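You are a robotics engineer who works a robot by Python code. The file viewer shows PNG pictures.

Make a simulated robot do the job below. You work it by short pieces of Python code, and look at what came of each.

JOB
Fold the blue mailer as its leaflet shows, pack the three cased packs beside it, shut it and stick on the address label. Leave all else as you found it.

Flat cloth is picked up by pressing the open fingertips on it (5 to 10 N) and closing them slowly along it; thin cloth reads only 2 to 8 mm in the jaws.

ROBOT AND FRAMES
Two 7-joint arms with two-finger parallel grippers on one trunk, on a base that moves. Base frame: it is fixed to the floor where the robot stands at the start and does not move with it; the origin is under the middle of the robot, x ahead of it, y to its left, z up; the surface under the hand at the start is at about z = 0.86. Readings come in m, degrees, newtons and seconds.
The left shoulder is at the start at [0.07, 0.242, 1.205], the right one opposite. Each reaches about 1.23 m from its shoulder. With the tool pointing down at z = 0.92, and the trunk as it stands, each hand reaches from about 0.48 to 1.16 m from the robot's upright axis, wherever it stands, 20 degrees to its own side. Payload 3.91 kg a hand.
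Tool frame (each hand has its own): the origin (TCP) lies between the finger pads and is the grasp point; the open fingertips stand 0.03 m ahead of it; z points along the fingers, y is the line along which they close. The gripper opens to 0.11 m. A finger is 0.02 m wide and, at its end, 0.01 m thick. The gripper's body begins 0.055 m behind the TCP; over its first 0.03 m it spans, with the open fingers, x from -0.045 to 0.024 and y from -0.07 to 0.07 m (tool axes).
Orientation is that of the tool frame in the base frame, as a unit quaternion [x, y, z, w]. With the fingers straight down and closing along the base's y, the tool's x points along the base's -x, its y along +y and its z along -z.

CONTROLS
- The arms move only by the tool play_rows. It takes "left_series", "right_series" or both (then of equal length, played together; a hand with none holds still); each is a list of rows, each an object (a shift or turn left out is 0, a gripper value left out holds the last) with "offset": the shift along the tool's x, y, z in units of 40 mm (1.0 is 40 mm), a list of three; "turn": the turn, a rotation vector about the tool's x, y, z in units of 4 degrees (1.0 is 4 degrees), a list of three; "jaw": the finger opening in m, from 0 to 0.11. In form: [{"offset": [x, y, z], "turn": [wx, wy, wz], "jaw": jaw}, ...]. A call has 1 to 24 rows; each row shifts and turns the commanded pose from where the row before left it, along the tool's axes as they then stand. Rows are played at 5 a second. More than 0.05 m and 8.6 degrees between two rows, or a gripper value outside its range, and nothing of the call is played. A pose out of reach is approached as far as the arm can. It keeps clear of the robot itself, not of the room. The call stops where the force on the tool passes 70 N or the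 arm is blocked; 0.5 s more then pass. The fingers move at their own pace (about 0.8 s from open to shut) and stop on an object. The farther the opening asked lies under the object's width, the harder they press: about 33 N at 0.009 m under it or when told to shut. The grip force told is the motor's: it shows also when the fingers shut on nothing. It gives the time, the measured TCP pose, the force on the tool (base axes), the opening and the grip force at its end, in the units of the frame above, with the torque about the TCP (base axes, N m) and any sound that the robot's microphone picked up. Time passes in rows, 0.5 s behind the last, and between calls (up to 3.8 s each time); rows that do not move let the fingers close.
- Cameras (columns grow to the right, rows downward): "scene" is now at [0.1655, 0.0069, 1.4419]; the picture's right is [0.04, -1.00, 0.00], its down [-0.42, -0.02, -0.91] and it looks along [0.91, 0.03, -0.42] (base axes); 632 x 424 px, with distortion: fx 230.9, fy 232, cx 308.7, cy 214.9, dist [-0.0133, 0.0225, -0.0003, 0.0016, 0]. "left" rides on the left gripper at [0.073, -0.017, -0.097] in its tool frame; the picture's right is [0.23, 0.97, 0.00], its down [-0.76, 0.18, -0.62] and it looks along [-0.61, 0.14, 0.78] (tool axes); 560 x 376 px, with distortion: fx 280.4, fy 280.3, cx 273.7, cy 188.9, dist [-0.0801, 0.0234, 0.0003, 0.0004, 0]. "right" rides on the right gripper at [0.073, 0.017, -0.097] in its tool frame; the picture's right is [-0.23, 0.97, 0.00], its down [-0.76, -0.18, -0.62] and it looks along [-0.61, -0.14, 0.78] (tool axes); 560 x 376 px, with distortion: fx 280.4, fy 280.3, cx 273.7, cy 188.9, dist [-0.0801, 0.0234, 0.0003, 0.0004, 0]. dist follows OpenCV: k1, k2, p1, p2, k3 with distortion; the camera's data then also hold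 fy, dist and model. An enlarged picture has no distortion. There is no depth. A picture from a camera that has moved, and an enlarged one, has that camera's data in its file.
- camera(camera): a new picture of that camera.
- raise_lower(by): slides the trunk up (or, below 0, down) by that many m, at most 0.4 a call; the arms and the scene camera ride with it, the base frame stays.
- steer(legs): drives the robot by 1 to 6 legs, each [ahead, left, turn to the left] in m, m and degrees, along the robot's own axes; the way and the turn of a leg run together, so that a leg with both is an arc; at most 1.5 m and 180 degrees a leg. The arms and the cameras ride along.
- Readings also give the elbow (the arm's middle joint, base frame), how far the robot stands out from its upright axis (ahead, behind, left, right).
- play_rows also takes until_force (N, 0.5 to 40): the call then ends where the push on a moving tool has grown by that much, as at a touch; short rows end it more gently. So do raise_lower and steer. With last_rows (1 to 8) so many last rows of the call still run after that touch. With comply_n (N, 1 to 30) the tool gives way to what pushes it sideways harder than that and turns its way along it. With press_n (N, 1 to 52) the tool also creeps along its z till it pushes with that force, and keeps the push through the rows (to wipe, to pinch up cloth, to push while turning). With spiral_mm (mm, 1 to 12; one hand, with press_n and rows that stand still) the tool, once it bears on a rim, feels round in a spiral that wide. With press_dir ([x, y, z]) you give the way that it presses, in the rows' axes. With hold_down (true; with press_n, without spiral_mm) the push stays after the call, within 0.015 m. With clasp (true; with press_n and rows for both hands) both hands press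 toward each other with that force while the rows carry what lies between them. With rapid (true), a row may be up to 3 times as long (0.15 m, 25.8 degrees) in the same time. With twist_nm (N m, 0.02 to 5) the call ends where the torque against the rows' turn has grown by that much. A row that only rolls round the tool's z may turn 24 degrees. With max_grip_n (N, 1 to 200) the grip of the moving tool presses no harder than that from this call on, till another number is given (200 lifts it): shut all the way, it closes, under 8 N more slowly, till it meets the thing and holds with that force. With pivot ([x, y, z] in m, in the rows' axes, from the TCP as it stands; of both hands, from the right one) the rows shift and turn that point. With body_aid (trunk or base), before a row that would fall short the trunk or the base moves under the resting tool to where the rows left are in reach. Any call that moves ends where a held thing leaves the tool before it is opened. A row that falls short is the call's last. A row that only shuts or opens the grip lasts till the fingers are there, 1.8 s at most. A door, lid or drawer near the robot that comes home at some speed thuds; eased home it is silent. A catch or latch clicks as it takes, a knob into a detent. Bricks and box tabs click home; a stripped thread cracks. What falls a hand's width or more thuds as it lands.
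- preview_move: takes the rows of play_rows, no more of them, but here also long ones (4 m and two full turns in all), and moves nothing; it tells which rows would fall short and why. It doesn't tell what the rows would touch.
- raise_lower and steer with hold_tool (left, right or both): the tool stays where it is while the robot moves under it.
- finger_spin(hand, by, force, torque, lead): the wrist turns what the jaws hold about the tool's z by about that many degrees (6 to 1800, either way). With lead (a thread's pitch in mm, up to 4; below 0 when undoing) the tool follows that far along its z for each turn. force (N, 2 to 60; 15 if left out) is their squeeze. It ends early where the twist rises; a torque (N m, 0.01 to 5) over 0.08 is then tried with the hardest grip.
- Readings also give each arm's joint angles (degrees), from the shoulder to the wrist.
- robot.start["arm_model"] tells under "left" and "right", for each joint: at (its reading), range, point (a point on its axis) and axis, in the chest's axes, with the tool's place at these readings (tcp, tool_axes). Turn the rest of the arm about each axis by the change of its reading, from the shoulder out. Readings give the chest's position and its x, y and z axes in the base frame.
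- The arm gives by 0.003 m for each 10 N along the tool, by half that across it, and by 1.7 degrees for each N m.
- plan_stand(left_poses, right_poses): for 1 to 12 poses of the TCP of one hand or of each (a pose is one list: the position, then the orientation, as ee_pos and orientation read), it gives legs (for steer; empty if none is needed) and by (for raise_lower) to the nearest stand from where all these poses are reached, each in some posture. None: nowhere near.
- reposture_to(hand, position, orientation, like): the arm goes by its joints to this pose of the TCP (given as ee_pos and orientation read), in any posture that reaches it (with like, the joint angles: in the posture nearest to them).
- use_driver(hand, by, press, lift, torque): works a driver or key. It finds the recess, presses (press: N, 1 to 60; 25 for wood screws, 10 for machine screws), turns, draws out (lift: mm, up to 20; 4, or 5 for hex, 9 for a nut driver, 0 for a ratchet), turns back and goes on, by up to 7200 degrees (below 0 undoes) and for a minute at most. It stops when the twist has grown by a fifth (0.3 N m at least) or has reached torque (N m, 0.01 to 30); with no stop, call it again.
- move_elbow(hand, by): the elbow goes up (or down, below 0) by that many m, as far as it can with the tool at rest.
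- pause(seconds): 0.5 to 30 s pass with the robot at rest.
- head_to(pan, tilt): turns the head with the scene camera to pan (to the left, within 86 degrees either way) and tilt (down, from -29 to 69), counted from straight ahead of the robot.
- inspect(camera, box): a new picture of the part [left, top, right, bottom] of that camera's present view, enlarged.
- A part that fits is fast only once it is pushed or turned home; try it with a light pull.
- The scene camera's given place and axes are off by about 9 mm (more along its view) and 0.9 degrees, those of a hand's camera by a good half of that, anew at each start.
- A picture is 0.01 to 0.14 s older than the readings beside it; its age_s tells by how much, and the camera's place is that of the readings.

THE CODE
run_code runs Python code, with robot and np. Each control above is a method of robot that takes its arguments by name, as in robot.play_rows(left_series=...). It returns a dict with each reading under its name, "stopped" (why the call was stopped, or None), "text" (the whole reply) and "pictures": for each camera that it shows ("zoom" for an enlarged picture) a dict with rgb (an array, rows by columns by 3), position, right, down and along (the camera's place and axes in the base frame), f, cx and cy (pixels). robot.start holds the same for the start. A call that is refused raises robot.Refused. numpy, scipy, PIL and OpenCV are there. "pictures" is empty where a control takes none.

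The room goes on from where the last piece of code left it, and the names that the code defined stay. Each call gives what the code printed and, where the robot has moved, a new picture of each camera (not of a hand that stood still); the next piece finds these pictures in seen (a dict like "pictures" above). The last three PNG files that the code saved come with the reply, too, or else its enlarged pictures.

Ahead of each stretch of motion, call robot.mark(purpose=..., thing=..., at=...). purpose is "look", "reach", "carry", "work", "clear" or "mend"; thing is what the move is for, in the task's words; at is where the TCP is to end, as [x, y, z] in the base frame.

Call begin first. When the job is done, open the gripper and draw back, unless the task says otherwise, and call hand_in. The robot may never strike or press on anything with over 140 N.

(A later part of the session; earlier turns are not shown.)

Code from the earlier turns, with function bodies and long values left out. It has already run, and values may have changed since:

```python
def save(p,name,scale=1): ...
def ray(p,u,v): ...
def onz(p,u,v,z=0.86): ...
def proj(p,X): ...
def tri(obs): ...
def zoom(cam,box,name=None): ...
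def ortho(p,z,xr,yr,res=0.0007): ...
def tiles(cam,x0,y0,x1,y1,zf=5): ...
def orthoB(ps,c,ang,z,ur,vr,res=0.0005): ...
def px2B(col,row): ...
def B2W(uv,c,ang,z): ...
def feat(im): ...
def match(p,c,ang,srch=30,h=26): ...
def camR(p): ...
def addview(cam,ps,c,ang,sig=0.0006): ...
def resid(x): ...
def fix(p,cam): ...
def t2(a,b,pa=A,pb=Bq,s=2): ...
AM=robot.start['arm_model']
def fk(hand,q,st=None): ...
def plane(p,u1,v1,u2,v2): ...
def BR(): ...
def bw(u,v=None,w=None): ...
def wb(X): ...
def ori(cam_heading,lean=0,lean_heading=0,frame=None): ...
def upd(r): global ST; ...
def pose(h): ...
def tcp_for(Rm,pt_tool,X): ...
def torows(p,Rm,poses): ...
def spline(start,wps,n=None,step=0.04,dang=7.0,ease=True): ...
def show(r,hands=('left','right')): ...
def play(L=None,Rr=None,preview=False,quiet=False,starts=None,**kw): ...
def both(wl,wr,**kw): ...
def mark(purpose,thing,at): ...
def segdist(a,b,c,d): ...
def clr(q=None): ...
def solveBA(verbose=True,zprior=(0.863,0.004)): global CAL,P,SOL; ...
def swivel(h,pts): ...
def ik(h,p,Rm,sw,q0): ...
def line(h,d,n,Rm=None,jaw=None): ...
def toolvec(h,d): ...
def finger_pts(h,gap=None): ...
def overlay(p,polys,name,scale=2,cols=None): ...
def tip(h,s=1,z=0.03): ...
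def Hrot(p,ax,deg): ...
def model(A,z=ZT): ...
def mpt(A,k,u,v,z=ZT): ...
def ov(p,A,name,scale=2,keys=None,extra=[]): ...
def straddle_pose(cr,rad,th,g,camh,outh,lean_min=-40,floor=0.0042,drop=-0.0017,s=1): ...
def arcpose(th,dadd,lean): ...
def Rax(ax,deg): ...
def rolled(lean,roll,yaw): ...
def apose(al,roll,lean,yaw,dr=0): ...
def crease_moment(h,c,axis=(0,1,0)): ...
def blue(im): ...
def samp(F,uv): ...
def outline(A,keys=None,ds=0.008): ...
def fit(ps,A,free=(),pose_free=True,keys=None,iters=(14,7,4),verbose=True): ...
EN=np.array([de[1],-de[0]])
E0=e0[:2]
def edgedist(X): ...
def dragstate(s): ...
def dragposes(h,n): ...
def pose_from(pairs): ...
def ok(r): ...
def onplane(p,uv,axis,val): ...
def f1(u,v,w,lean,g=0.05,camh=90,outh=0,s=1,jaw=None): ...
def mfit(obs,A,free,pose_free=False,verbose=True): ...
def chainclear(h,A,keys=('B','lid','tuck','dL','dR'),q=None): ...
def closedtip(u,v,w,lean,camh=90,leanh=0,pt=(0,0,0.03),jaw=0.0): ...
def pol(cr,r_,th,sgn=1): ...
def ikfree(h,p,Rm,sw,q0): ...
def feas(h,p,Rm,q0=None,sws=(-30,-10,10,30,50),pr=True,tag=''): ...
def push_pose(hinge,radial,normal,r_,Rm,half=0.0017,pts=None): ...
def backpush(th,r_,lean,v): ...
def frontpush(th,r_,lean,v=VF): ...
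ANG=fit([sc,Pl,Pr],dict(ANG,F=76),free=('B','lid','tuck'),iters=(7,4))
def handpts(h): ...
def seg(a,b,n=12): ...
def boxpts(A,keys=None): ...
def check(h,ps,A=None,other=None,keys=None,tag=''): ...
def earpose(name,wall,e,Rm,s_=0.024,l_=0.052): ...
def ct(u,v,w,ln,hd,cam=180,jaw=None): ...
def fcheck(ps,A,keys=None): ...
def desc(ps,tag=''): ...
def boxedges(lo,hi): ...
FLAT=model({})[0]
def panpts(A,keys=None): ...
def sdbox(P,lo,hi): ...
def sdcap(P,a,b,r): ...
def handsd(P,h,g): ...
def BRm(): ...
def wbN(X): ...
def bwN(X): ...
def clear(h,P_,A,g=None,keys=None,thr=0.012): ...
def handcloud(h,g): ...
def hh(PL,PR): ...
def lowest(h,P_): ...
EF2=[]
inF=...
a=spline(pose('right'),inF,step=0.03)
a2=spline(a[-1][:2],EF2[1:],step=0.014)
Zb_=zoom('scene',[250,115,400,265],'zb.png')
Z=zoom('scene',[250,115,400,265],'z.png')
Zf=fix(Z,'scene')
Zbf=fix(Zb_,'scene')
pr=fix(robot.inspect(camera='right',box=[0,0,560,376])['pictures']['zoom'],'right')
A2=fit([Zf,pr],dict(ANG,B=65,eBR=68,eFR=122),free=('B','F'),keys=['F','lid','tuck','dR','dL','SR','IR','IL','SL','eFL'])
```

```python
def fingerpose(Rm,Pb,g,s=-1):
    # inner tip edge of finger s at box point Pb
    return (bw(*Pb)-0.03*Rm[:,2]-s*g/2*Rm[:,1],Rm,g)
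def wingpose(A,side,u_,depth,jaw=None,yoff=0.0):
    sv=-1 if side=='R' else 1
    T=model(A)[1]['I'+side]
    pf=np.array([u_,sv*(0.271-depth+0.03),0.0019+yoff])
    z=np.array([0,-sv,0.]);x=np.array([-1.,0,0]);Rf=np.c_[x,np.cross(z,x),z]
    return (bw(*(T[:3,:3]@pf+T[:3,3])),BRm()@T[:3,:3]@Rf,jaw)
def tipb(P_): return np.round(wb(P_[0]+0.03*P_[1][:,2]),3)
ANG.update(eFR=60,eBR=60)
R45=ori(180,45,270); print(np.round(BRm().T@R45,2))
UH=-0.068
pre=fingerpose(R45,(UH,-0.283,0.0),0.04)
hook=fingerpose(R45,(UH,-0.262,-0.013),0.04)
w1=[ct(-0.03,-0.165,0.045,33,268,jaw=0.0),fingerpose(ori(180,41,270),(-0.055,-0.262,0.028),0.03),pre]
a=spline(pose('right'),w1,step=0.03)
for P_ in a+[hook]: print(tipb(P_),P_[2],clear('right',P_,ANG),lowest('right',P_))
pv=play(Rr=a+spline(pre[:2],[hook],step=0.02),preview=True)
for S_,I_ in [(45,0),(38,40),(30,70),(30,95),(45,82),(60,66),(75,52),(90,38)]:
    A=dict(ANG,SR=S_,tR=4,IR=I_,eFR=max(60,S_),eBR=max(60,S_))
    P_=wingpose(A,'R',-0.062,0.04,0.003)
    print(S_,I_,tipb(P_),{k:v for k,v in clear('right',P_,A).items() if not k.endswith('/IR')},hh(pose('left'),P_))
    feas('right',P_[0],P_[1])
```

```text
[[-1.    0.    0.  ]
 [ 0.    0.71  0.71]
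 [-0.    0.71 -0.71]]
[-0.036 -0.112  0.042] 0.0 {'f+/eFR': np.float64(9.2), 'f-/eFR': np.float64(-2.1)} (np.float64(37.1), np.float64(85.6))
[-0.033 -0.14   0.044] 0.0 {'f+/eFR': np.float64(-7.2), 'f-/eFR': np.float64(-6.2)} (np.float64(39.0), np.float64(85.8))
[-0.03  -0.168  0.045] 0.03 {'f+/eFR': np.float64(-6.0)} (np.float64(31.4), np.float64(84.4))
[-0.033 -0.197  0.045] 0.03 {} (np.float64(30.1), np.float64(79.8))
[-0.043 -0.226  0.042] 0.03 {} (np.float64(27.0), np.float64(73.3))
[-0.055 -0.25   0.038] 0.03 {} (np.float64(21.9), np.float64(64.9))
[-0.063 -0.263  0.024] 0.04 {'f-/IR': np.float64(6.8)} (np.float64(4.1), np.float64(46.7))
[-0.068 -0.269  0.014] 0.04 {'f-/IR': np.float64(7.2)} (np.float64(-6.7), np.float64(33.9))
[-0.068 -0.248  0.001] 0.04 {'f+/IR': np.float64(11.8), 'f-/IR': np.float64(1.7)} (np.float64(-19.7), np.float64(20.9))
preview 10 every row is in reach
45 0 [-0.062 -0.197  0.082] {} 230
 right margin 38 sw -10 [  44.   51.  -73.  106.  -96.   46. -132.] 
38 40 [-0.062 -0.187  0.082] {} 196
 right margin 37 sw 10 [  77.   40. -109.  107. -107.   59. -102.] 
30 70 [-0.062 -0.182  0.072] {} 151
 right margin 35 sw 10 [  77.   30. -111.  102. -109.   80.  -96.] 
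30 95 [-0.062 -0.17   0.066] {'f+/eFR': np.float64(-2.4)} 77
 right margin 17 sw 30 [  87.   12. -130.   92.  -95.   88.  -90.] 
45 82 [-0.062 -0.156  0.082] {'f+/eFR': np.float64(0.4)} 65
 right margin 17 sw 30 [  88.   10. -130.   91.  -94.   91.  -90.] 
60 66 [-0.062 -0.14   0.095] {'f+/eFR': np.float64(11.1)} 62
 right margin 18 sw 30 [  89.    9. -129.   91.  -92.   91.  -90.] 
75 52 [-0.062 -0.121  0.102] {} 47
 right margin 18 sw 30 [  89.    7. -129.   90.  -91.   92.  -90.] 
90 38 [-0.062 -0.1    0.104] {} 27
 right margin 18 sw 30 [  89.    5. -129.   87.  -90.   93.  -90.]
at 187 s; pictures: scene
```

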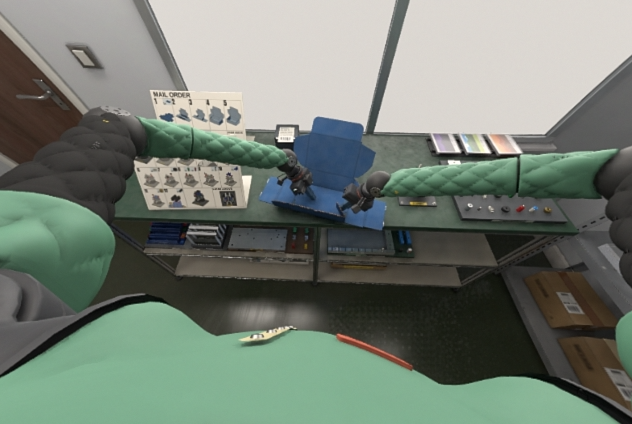

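```python
a=[(p_,R_,(0.0 if i<3 else 0.04)) for i,(p_,R_,j_) in enumerate(a)]
mark('reach','right side wall (overhanging corner)',hook[0])
r=ok(play(Rr=a))
Z=zoom('scene',[250,115,400,265],'z.png'); Zf=fix(Z,'scene')
pr=fix(robot.inspect(camera='right',box=[0,0,560,376])['pictures']['zoom'],'right')
A2=fit([Zf,pr],dict(ANG),free=('B','F'),keys=['F','lid','tuck','dR','dL','SR','IR','IL','SL','eFL'])
ANG.update(A2)
ed_=[np.array([*(E0[:2]+t_*np.array([-EN[1],EN[0]])),0.8603]) for t_ in np.linspace(-0.8,-0.4,9)]
print([round(float(edgedist(x_)),4) for x_ in ed_][:2])
ov(pr,ANG,'o2.png',extra=[np.array(ed_)]); ov(Zf,ANG,'o1.png',extra=[np.array(ed_)])
```

```text
t 188.9 stopped: None
  left TCP(box) [0.0006 0.0489 0.0335] z [-0.0223 -0.5323 -0.8463] F(box) [ 0.3  1.6 12.7] gap 0.0 grip 25.1 q [73.3, 36.9, -111.4, 85.9, 112.0, -39.2, -68.5] elb [0.4691, 0.6597, 1.3318]
  right TCP(box) [-0.066  -0.2896  0.0348] z [-0.0008  0.7054 -0.7088] F(box) [ 0.1 -0.5 -1.1] gap 0.0401 grip 0.1 q [62.3, 55.4, -103.9, 101.0, -65.8, 25.4, -158.3] elb [0.3336, -0.5464, 1.3087]
  > right joints allow a turn about the tool's z of: [360.0, -10.0]
  > stops so far: 2, the hardest at 138 N
fit n [168, 49] med mm 0.52 {'c': array([0.726 , 0.1886]), 'a': np.float64(-6.682717367622696), 'z': 0.86} {'B': 60.5, 'F': 76.0}
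[-0.0, 0.0]
at 189 s; pictures: scene, right, z.png, o2.png, o1.png
```

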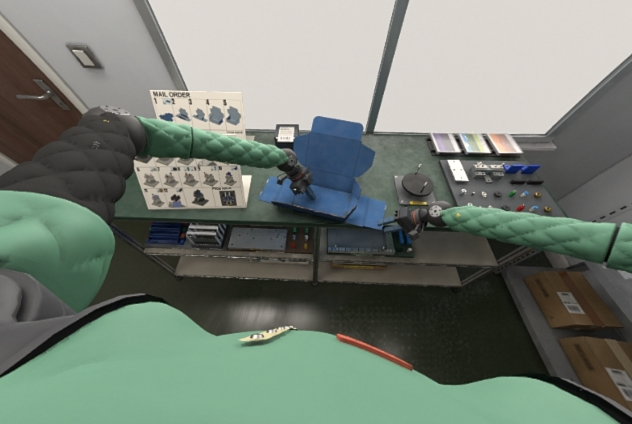

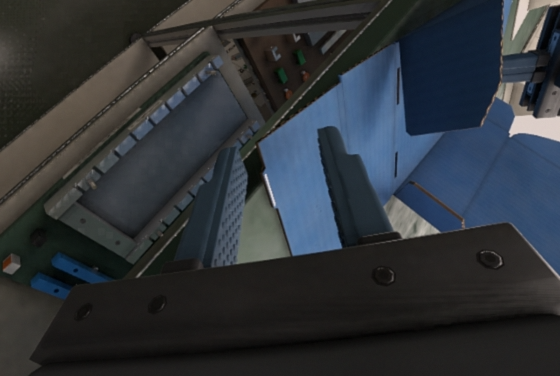

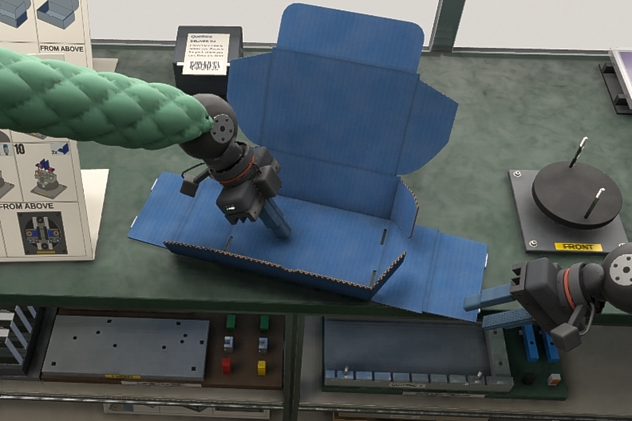

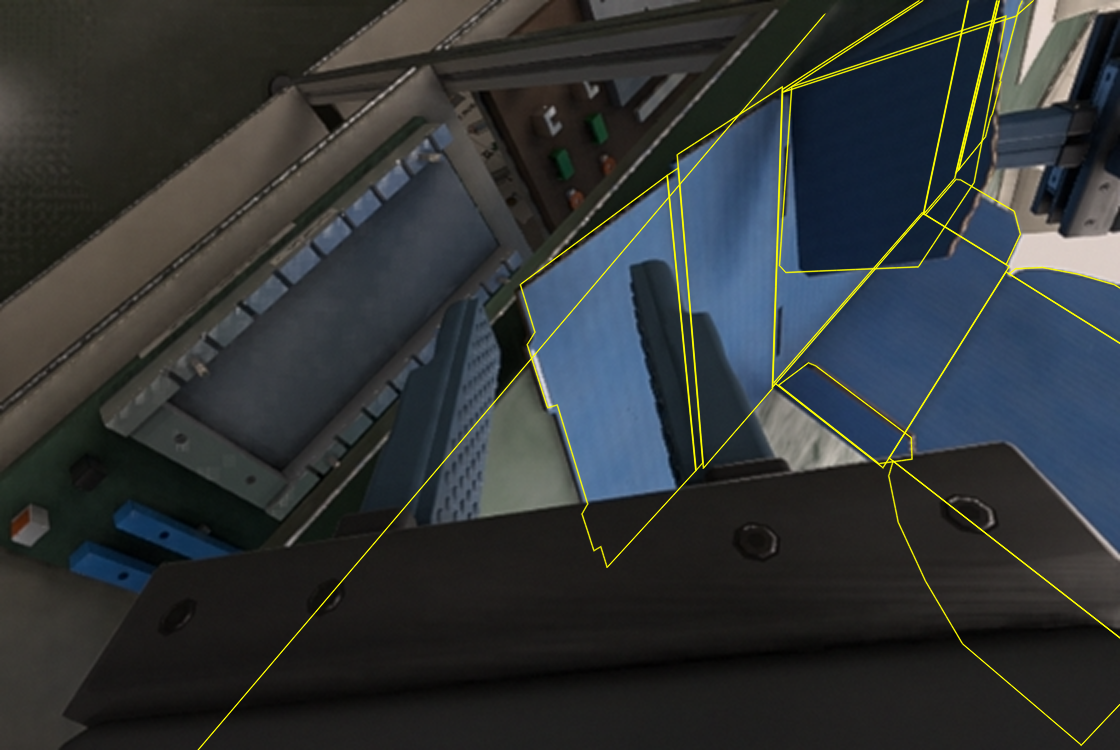

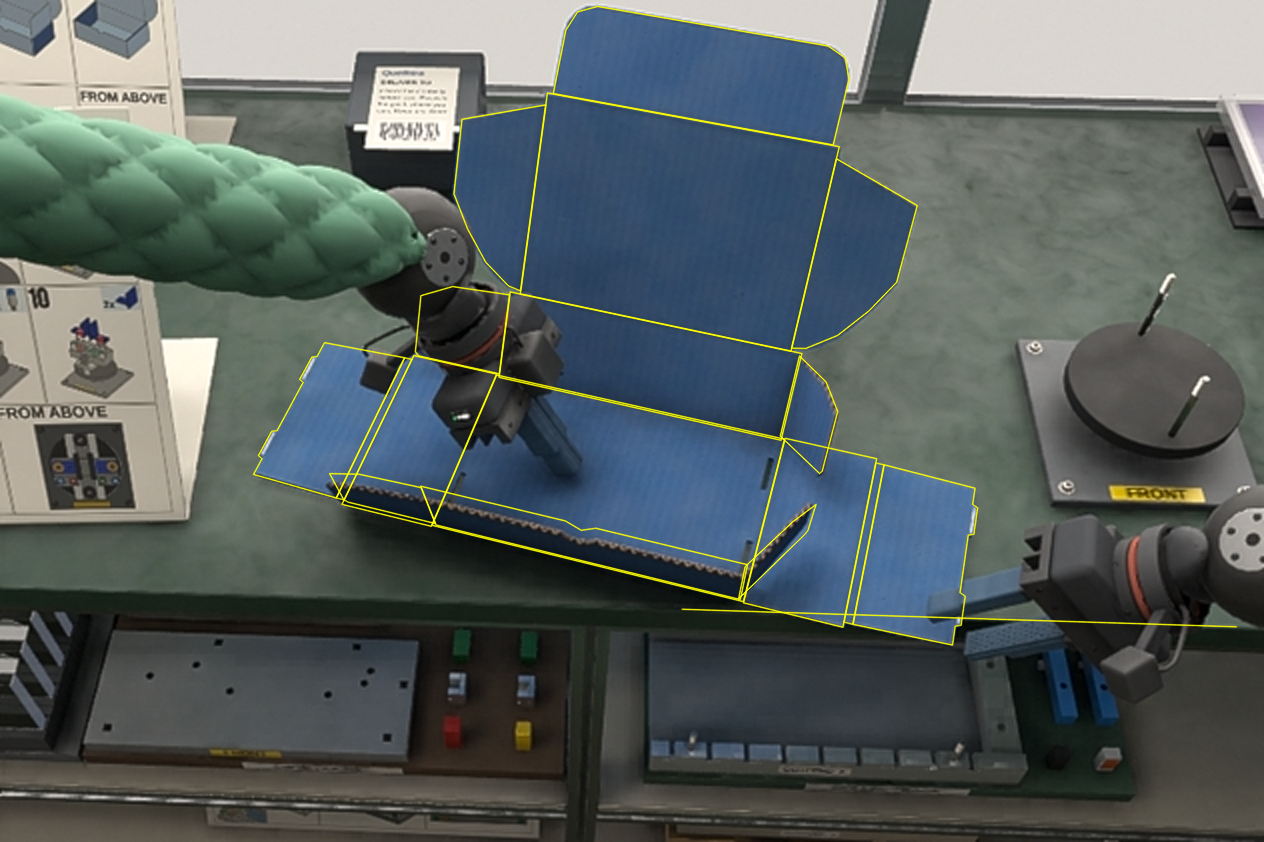

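```python
ANG.update(F=71,eFR=65)
hook=fingerpose(R45,(UH,-0.262,-0.013),0.04)
def liftpose(th,d,g,lean=45,u_=UH):
    t=np.radians(th); E=np.array([-0.1208,0.0019])+0.1502*np.array([-np.cos(t),np.sin(t)])-0.0016*np.array([np.sin(t),np.cos(t)])
    l=np.radians(lean); P=E+d*np.array([np.sin(l),-np.cos(l)])
    return fingerpose(ori(180,lean,270),(u_,P[0],P[1]),g)
LW=[liftpose(th,d,g,45,u_) for th,d,g,u_ in [(4,0.016,0.04,UH),(10,0.019,0.036,UH),(17,0.023,0.032,-0.067),(24,0.027,0.028,-0.066),(31,0.032,0.023,-0.065),(38,0.037,0.018,-0.064),(44,0.04,0.012,-0.063)]]
for th,P_ in zip((4,10,17,24,31,38,44),LW): print(th,tipb(P_),clear('right',P_,dict(ANG,SR=th)))
a=spline(pose('right'),[fingerpose(R45,(UH,-0.274,-0.011),0.04),hook],step=0.012)
mark('reach','right side wall (overhanging corner)',hook[0])
r=ok(play(Rr=a,until_force=5))
mark('work','right side wall (fold up)',LW[-1][0])
r=play(Rr=LW)
Z=zoom('scene',[250,115,400,265],'z.png'); Zf=fix(Z,'scene')
pr=fix(robot.inspect(camera='right',box=[0,0,560,376])['pictures']['zoom'],'right')
ov(pr,dict(ANG,SR=46,tR=-2,IR=-2),'o2.png'); ov(Zf,dict(ANG,SR=46,tR=-2,IR=-2),'o1.png')
```

```text
4 [-0.068 -0.245  0.014] {'f-/IR': np.float64(-0.4)}
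10 [-0.068 -0.243  0.026] {'f-/IR': np.float64(-0.3)}
17 [-0.067 -0.237  0.039] {'f-/IR': np.float64(-0.6)}
24 [-0.066 -0.23   0.052] {'f-/IR': np.float64(-1.6)}
31 [-0.065 -0.22   0.063] {'f+/IR': np.float64(11.4), 'f-/IR': np.float64(-1.0)}
38 [-0.064 -0.208  0.073] {'f+/IR': np.float64(10.2), 'f-/IR': np.float64(-0.5)}
44 [-0.063 -0.197  0.081] {'f+/IR': np.float64(8.2), 'f-/IR': np.float64(-0.1)}
t 190.6 stopped: None
  left TCP(box) [0.0002 0.0488 0.0335] z [-0.0231 -0.5286 -0.8486] F(box) [-0.5  3.2  9.8] gap 0.0 grip 25.8 q [73.1, 36.8, -111.5, 85.7, 112.0, -39.1, -68.5] elb [0.4678, 0.6612, 1.3323]
  right TCP(box) [-0.0696 -0.2694  0.0219] z [-0.0012  0.7072 -0.707 ] F(box) [-0.2  0.2  0.7] gap 0.0401 grip 0.0 q [61.9, 53.1, -104.9, 99.9, -66.6, 23.7, -157.2] elb [0.3506, -0.5328, 1.2994]
  > right joints allow a turn about the tool's z of: [360.0, -20.0]
  > stops so far: 2, the hardest at 138 N
t 193.0 stopped: None
  left TCP(box) [-0.      0.0487  0.0335] z [-0.0249 -0.53   -0.8476] F(box) [ 1.5  1.3 10.1] gap 0.0 grip 25.9 q [73.2, 37.0, -111.4, 86.0, 111.8, -39.1, -68.4] elb [0.467, 0.6603, 1.3345]
  right TCP(box) [-0.0631 -0.2192  0.1025] z [ 0.0004  0.7053 -0.7089] F(box) [ 0.8 -1.9 -1.1] gap 0.0121 grip 0.1 q [72.3, 51.5, -110.1, 106.4, -74.6, 22.9, -140.6] elb [0.3843, -0.5194, 1.3531]
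  > right joints allow a turn about the tool's z of: [360.0, -30.0]
  > stops so far: 2, the hardest at 138 N
at 193 s; pictures: scene, right, z.png, o2.png, o1.png
```

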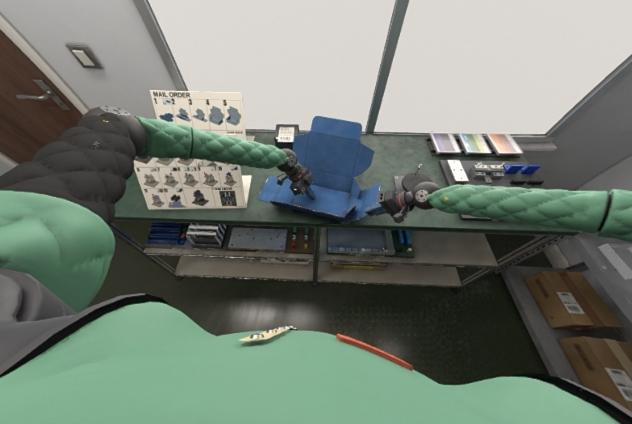

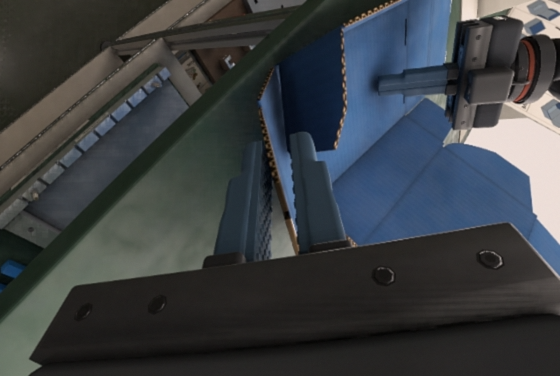

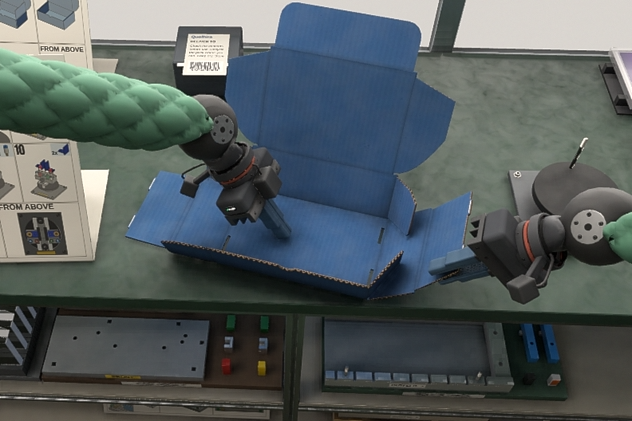

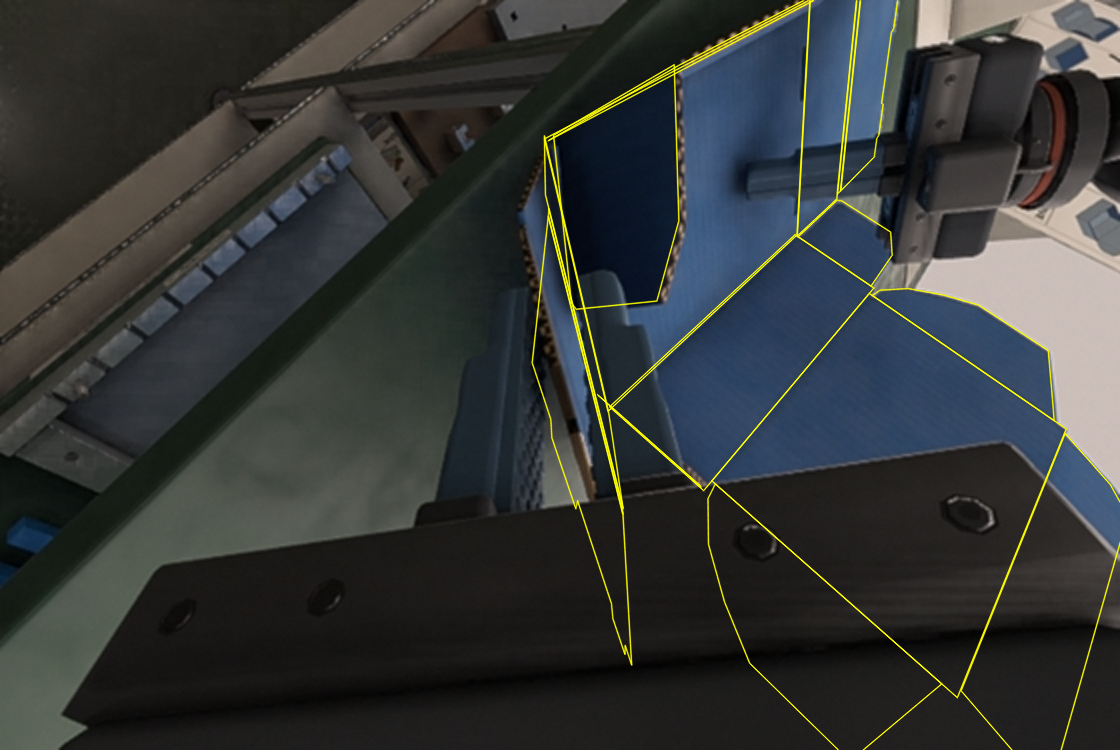

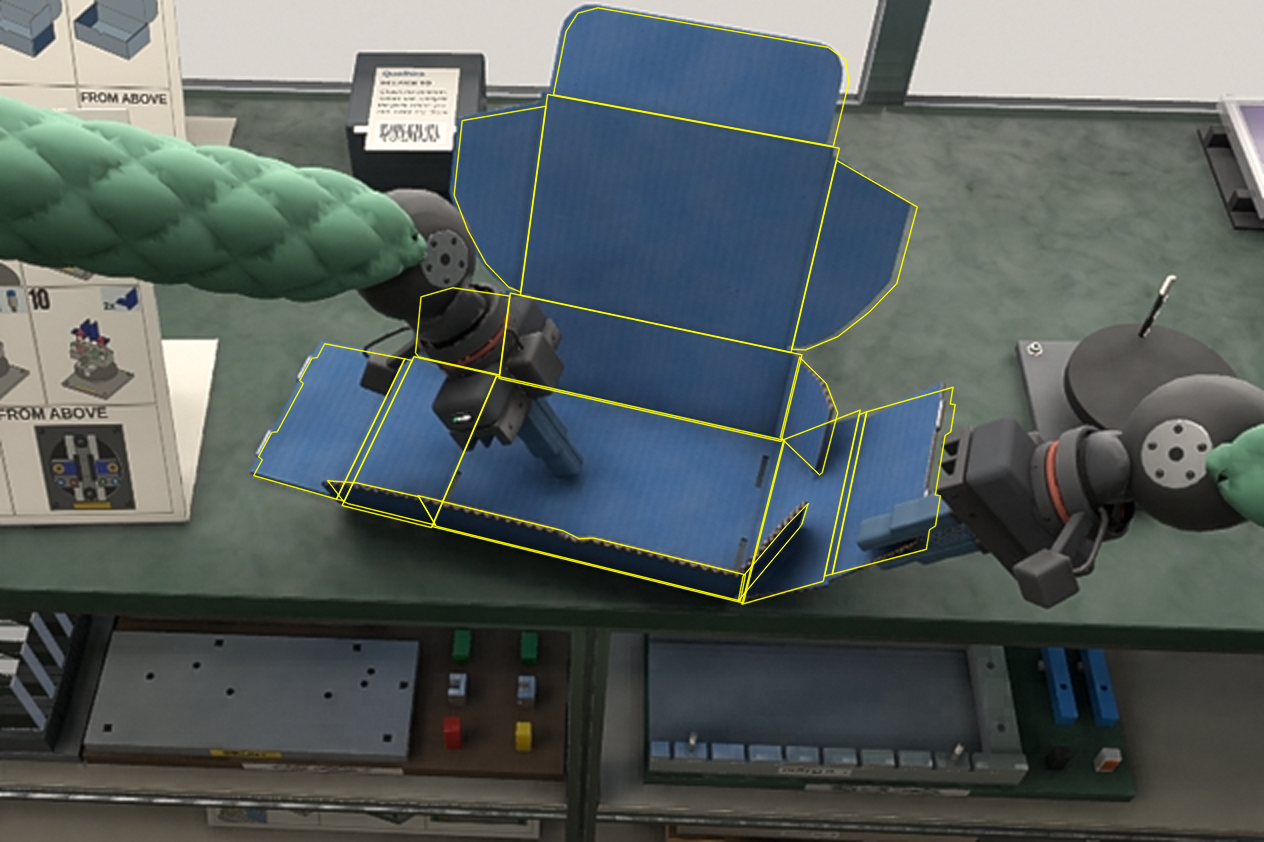

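```python
A2=fit([Zf,pr],dict(ANG,SR=39,tR=6,IR=6),free=('B','F','SR','IR'),keys=['F','lid','tuck','dR','dL','SR','IR','IL','SL','eFL'])
ov(pr,A2,'o2.png'); ov(Zf,A2,'o1.png')
Z3=zoom('scene',[325,185,375,235],'z3.png')
```

```text
fit n [205, 96] med mm 0.91 {'c': array([0.7285, 0.1928]), 'a': np.float64(-6.597794123228518), 'z': 0.86} {'B': 60.0, 'F': 71.1, 'SR': 36.3, 'IR': 12.8}
at 193 s; pictures: o2.png, o1.png, z3.png
```

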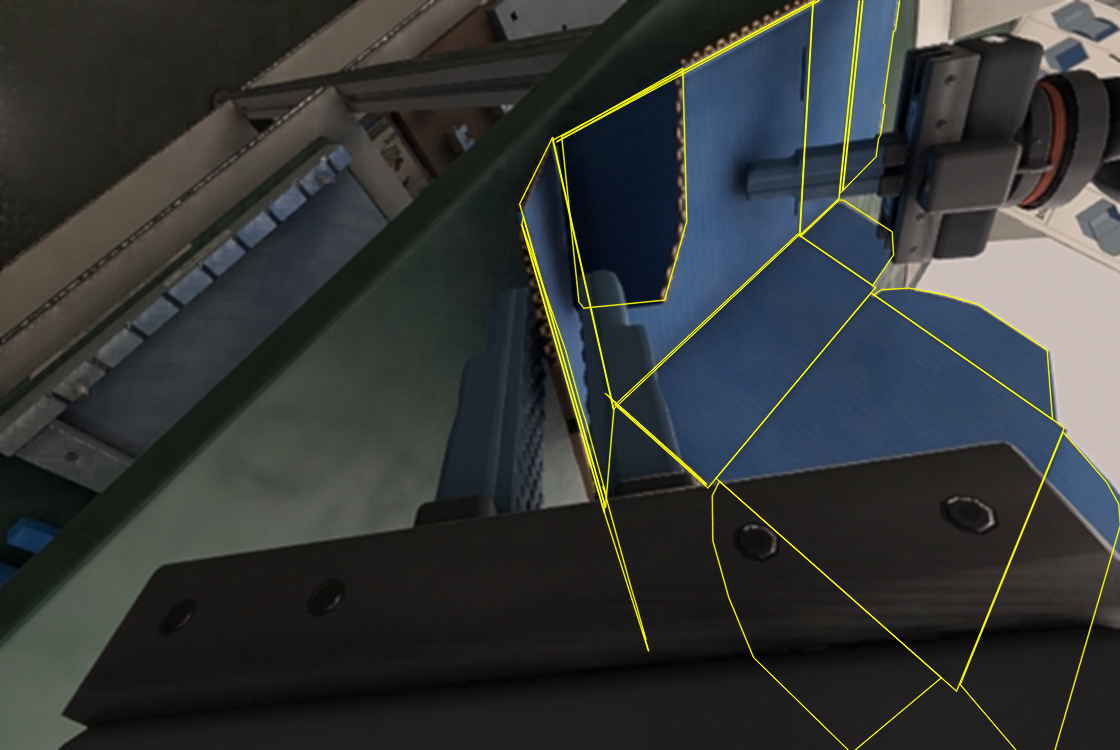

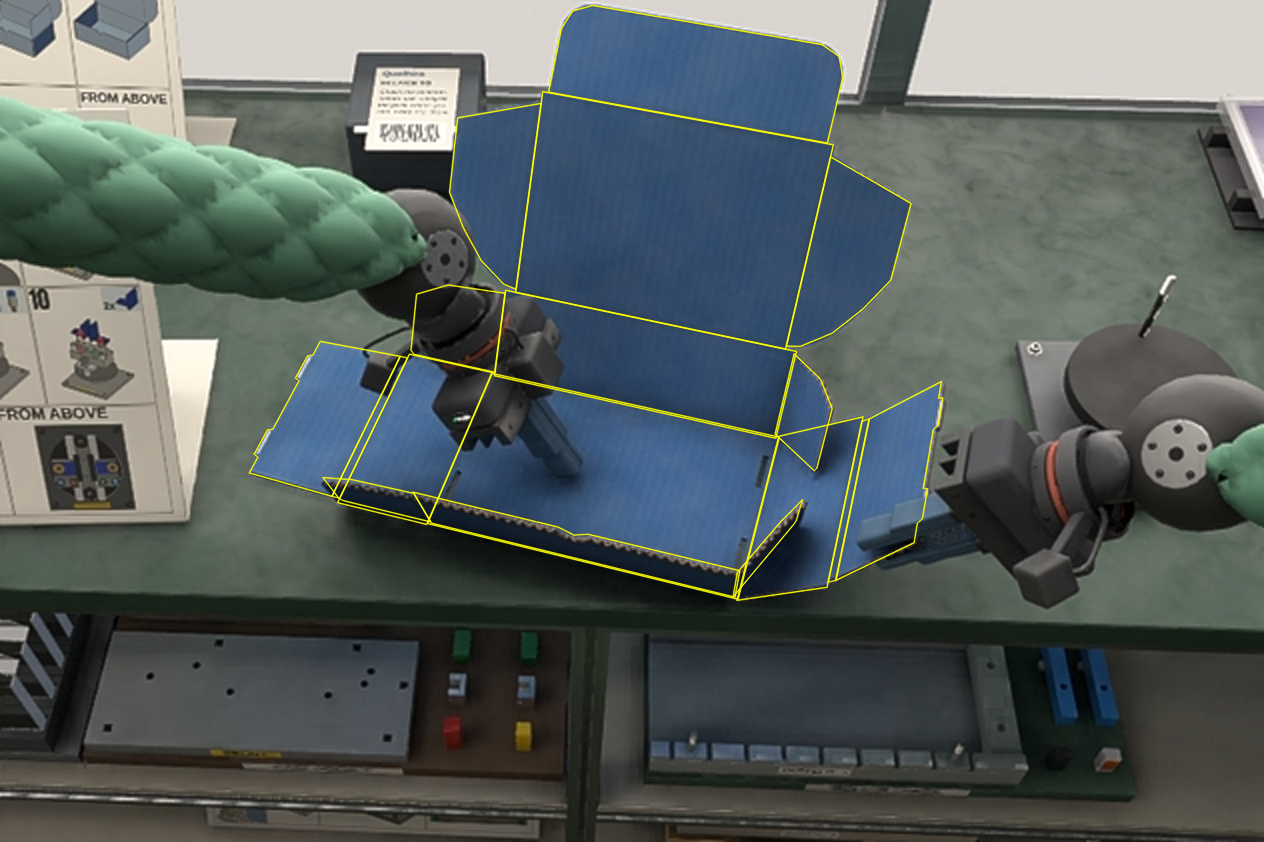

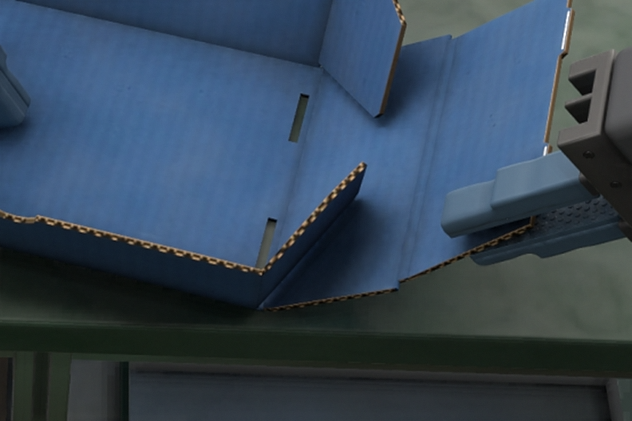

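```python
ANG.update(A2)
T=model(ANG)[1]['IR']
p,Rm=pose('right'); tp=wb(p+0.03*Rm[:,2]); tf=T[:3,:3].T@(tp-T[:3,3]); print('tip in flat',np.round(tf,4))
DEP=0.271+tf[1]; UW=tf[0]; print(DEP,UW)
P0_=wingpose(ANG,'R',UW,DEP,0.0)
seq=[(34,7,35),(31,6,55),(28,5,75),(27,5,94)]
W=[wingpose(dict(ANG,SR=s_,tR=t_,IR=i_),'R',UW,DEP,0.0) for s_,t_,i_ in seq]
for (s_,t_,i_),P_ in zip(seq,W): print(tipb(P_),{k:v for k,v in clear('right',P_,dict(ANG,SR=s_,tR=t_,IR=i_),g=0.003).items() if not k.endswith('/IR')},hh(pose('left'),P_))
a0=[(P0_[0],P0_[1],0.012)]
a0=spline(pose('right'),a0,step=0.02)+[(P0_[0],P0_[1],0.0)]
a=spline(P0_[:2],W,step=0.02,dang=6.5)
print(len(a0),len(a))
pv=play(Rr=a0+a,preview=True)
mark('work','right inner wall (bend over)',W[-1][0])
r=ok(play(Rr=a0,max_grip_n=14))
```

```text
tip in flat [-0.0653 -0.2366  0.0053]
0.034446957233241565 -0.06525419708058022
[-0.065 -0.195  0.082] {} 208
[-0.065 -0.187  0.08 ] {} 173
[-0.065 -0.179  0.074] {} 136
[-0.065 -0.17   0.068] {'f+/eFR': np.float64(0.6)} 82
3 13
preview 16 every row is in reach
t 195.2 stopped: None
  left TCP(box) [-0.0019  0.0441  0.0335] z [-0.0241 -0.5334 -0.8455] F(box) [0.2 1.2 8.8] gap 0.0 grip 25.7 q [73.0, 36.9, -111.3, 85.9, 111.8, -39.1, -68.5] elb [0.467, 0.6603, 1.3345]
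  right TCP(box) [-0.0645 -0.2214  0.1041] z [-0.0063  0.5763 -0.8172] F(box) [ 0.2 -0.2 -0.5] gap 0.0025 grip 14.0 q [80.4, 47.9, -118.6, 107.5, -87.6, 26.0, -123.6] elb [0.4205, -0.5024, 1.3968]
  > right joints allow a turn about the tool's z of: [330.0, -40.0]
  > stops so far: 2, the hardest at 138 N
at 195 s; pictures: scene, right
```

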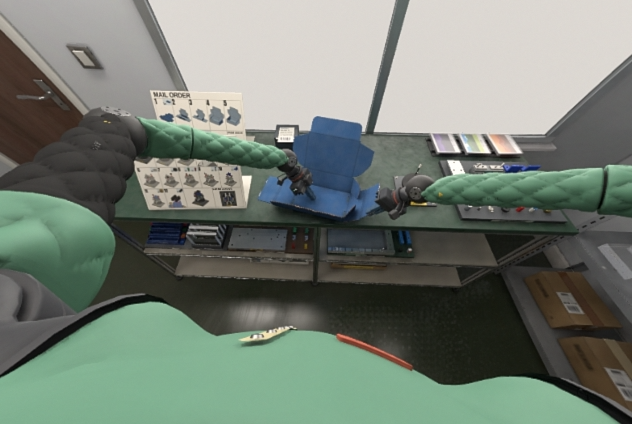

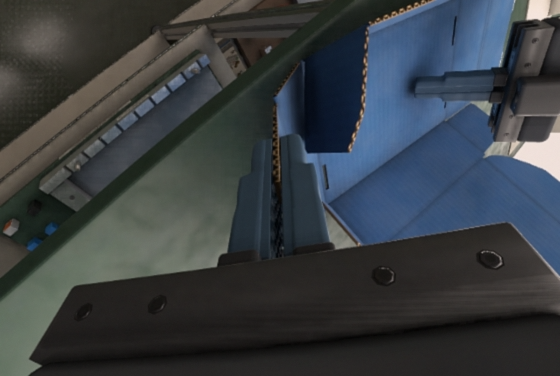

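```python
r=play(Rr=a,until_force=9)
Z=zoom('scene',[250,115,400,265],'z.png'); Zf=fix(Z,'scene')
pr=fix(robot.inspect(camera='right',box=[0,0,560,376])['pictures']['zoom'],'right')
A=dict(ANG,SR=27,tR=5,IR=94)
ov(pr,A,'o2.png'); ov(Zf,A,'o1.png')
Z3=zoom('scene',[320,185,370,235],'z3.png')
```

```text
t 198.4 stopped: stopped in row 11 (right hand): the force on the tool changed by as much as was asked; the commanded pose now lies on the row's line, as far along as the tool got
  left TCP(box) [-0.0017  0.0435  0.0341] z [-0.0241 -0.5334 -0.8455] F(box) [-0.2  1.2  9.7] gap 0.0 grip 26.4 q [73.1, 37.0, -111.3, 86.0, 111.7, -39.0, -68.4] elb [0.4668, 0.6626, 1.3334]
  right TCP(box) [-0.0649 -0.1657  0.1031] z [ 0.0037 -0.3526 -0.9358] F(box) [ 1.2 -0.8  0.1] gap 0.0025 grip 14.3 q [89.8, 21.0, -127.7, 101.0, -99.5, 73.7, -89.5] elb [0.5559, -0.2878, 1.4534]
  > right joints allow a turn about the tool's z of: [270.0, -80.0]
  > stops so far: 2, the hardest at 138 N
  > stopped in row 11 (right hand): the force on the tool changed by as much as was asked; the commanded pose now lies on the row's line, as far along as the tool got
at 198 s; pictures: scene, right, o2.png, o1.png, z3.png
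```

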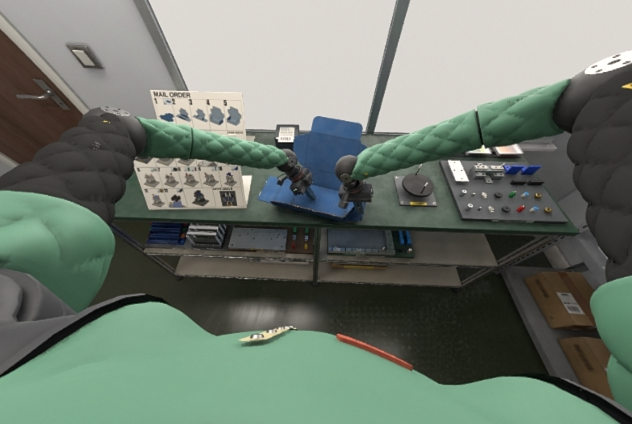

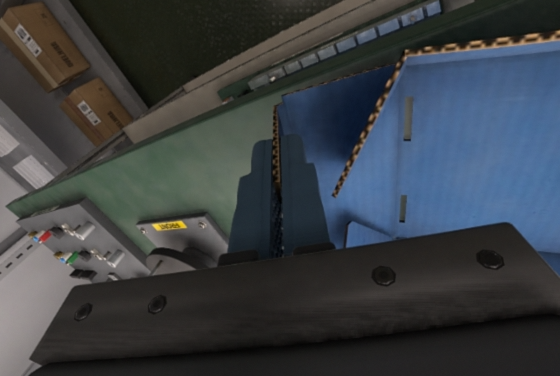

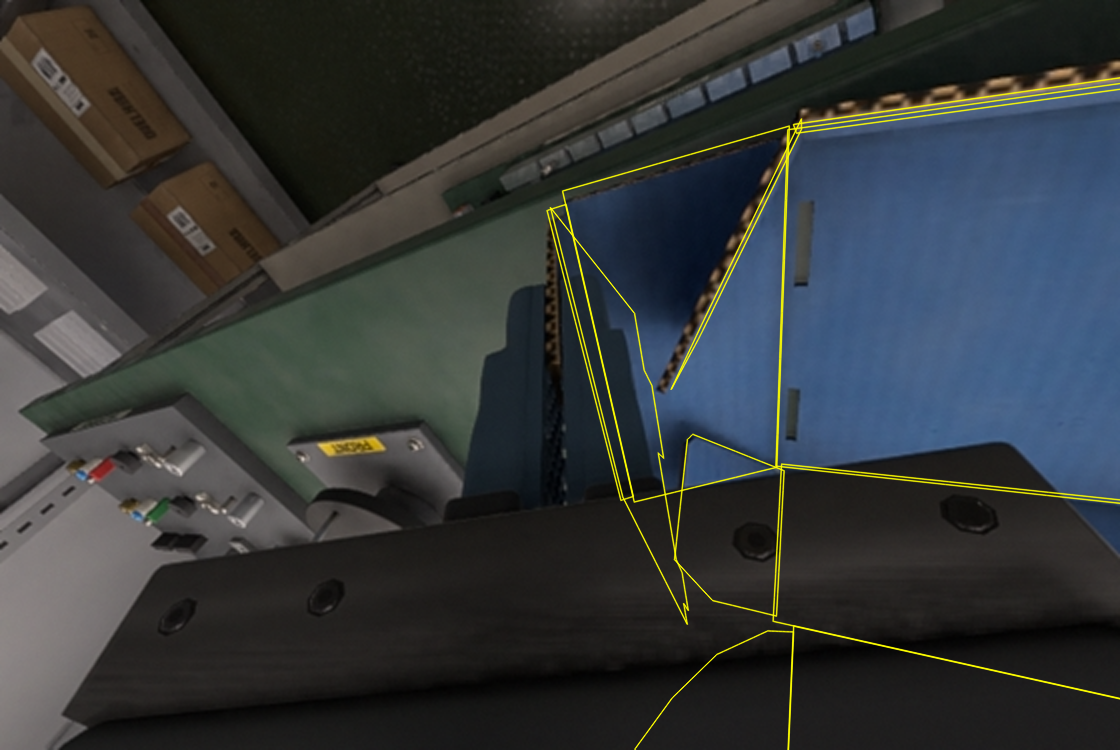

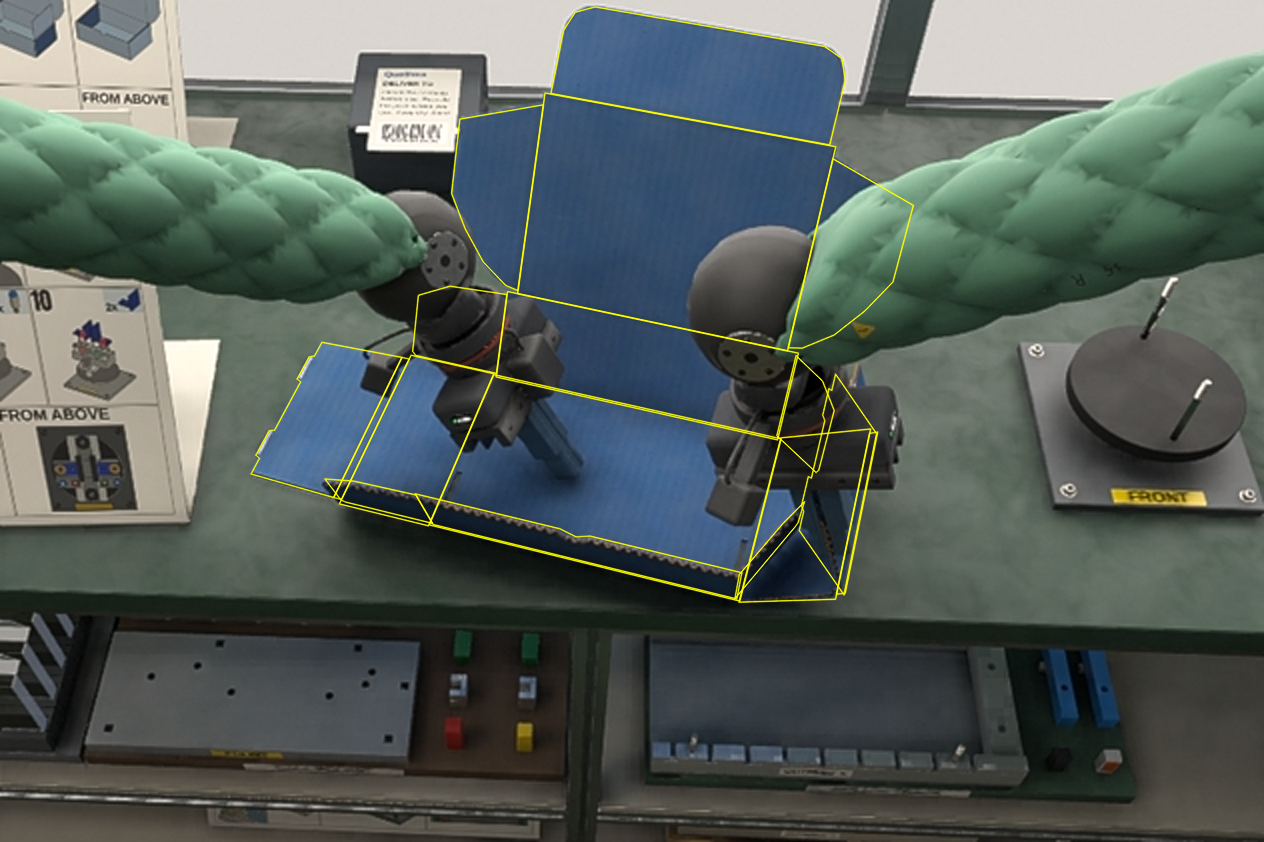

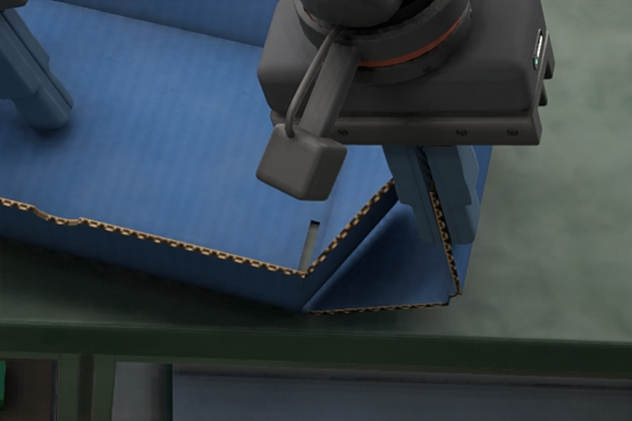

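```python
A2=fit([Zf,pr],dict(ANG,SR=28,tR=5,IR=78),free=('F','SR'),keys=['F','lid','tuck','dR','dL','SR','IL','SL','eFL'])
ANG.update(A2)
p,Rm=pose('right'); zb=BRm().T@Rm[:,2]; dirI=np.degrees(np.arctan2(-zb[2],zb[1])); print('dirI',dirI)
ANG['IR']=dirI-ANG['SR']-ANG['tR']
T=model(ANG)[1]['IR']
tp=wb(p+0.03*Rm[:,2]); tf=T[:3,:3].T@(tp-T[:3,3]); print('tip in flat',np.round(tf,4))
DEP=0.271+tf[1]; UW=tf[0]; YO=tf[2]-0.0019
seq=[(34,5,88),(48,5,77),(63,5,61),(77,5,46),(90,5,33)]
W=[]
for s_,t_,i_ in seq:
    P_=wingpose(dict(ANG,SR=s_,tR=t_,IR=i_),'R',UW,DEP,0.0,yoff=YO)
    ex=0.001*min(1,(s_-28)/30)*BRm()@np.array([0,-np.cos(np.radians(s_)),np.sin(np.radians(s_))])
    W.append((P_[0]+ex,P_[1],0.0))
    print(tipb(W[-1]),{k:v for k,v in clear('right',W[-1],dict(ANG,SR=s_,tR=t_,IR=i_,eFR=max(65,s_)),g=0.003).items() if not k.endswith('/IR')},hh(pose('left'),W[-1]))
a=spline(pose('right'),W,step=0.012,dang=5)
print(len(a)); pv=play(Rr=a,preview=True)
```

```text
fit n [167, 39] med mm 0.71 {'c': array([0.7283, 0.1944]), 'a': np.float64(-6.789430716081599), 'z': 0.86} {'F': 71.9, 'SR': 38.4}
dirI 110.6429805450912
tip in flat [-0.0638 -0.2236 -0.0018]
[-0.064 -0.175  0.068] {'f+/eFR': np.float64(4.5)} 82
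[-0.064 -0.162  0.082] {'f+/eFR': np.float64(6.0)} 67
[-0.064 -0.145  0.094] {'f+/eFR': np.float64(6.7)} 64
[-0.064 -0.127  0.101] {} 56
[-0.064 -0.109  0.103] {} 41
11
preview 11 every row is in reach
at 198 s; pictures: scene
```

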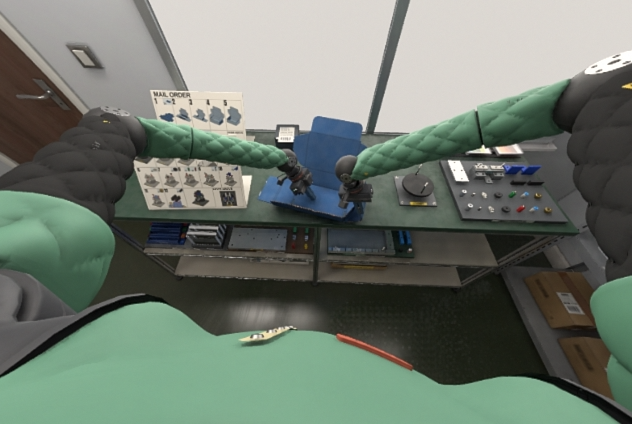

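```python
A2=fit([Zf,pr],dict(ANG,SR=28,tR=5,IR=78),free=('F',),keys=['F','lid','tuck','dR','dL','IL','SL','eFL'])
ANG.update(A2)
Zc=fix(zoom('right',[250,50,430,170],'zc.png'),'right')
ov(Zc,ANG,'o2.png'); ov(fix(Z3,'scene'),ANG,'o1.png')
```

```text
fit n [150, 14] med mm 0.74 {'c': array([0.7278, 0.1943]), 'a': np.float64(-6.902781966724909), 'z': 0.86} {'F': 72.4}
at 198 s; pictures: zc.png, o2.png, o1.png
```

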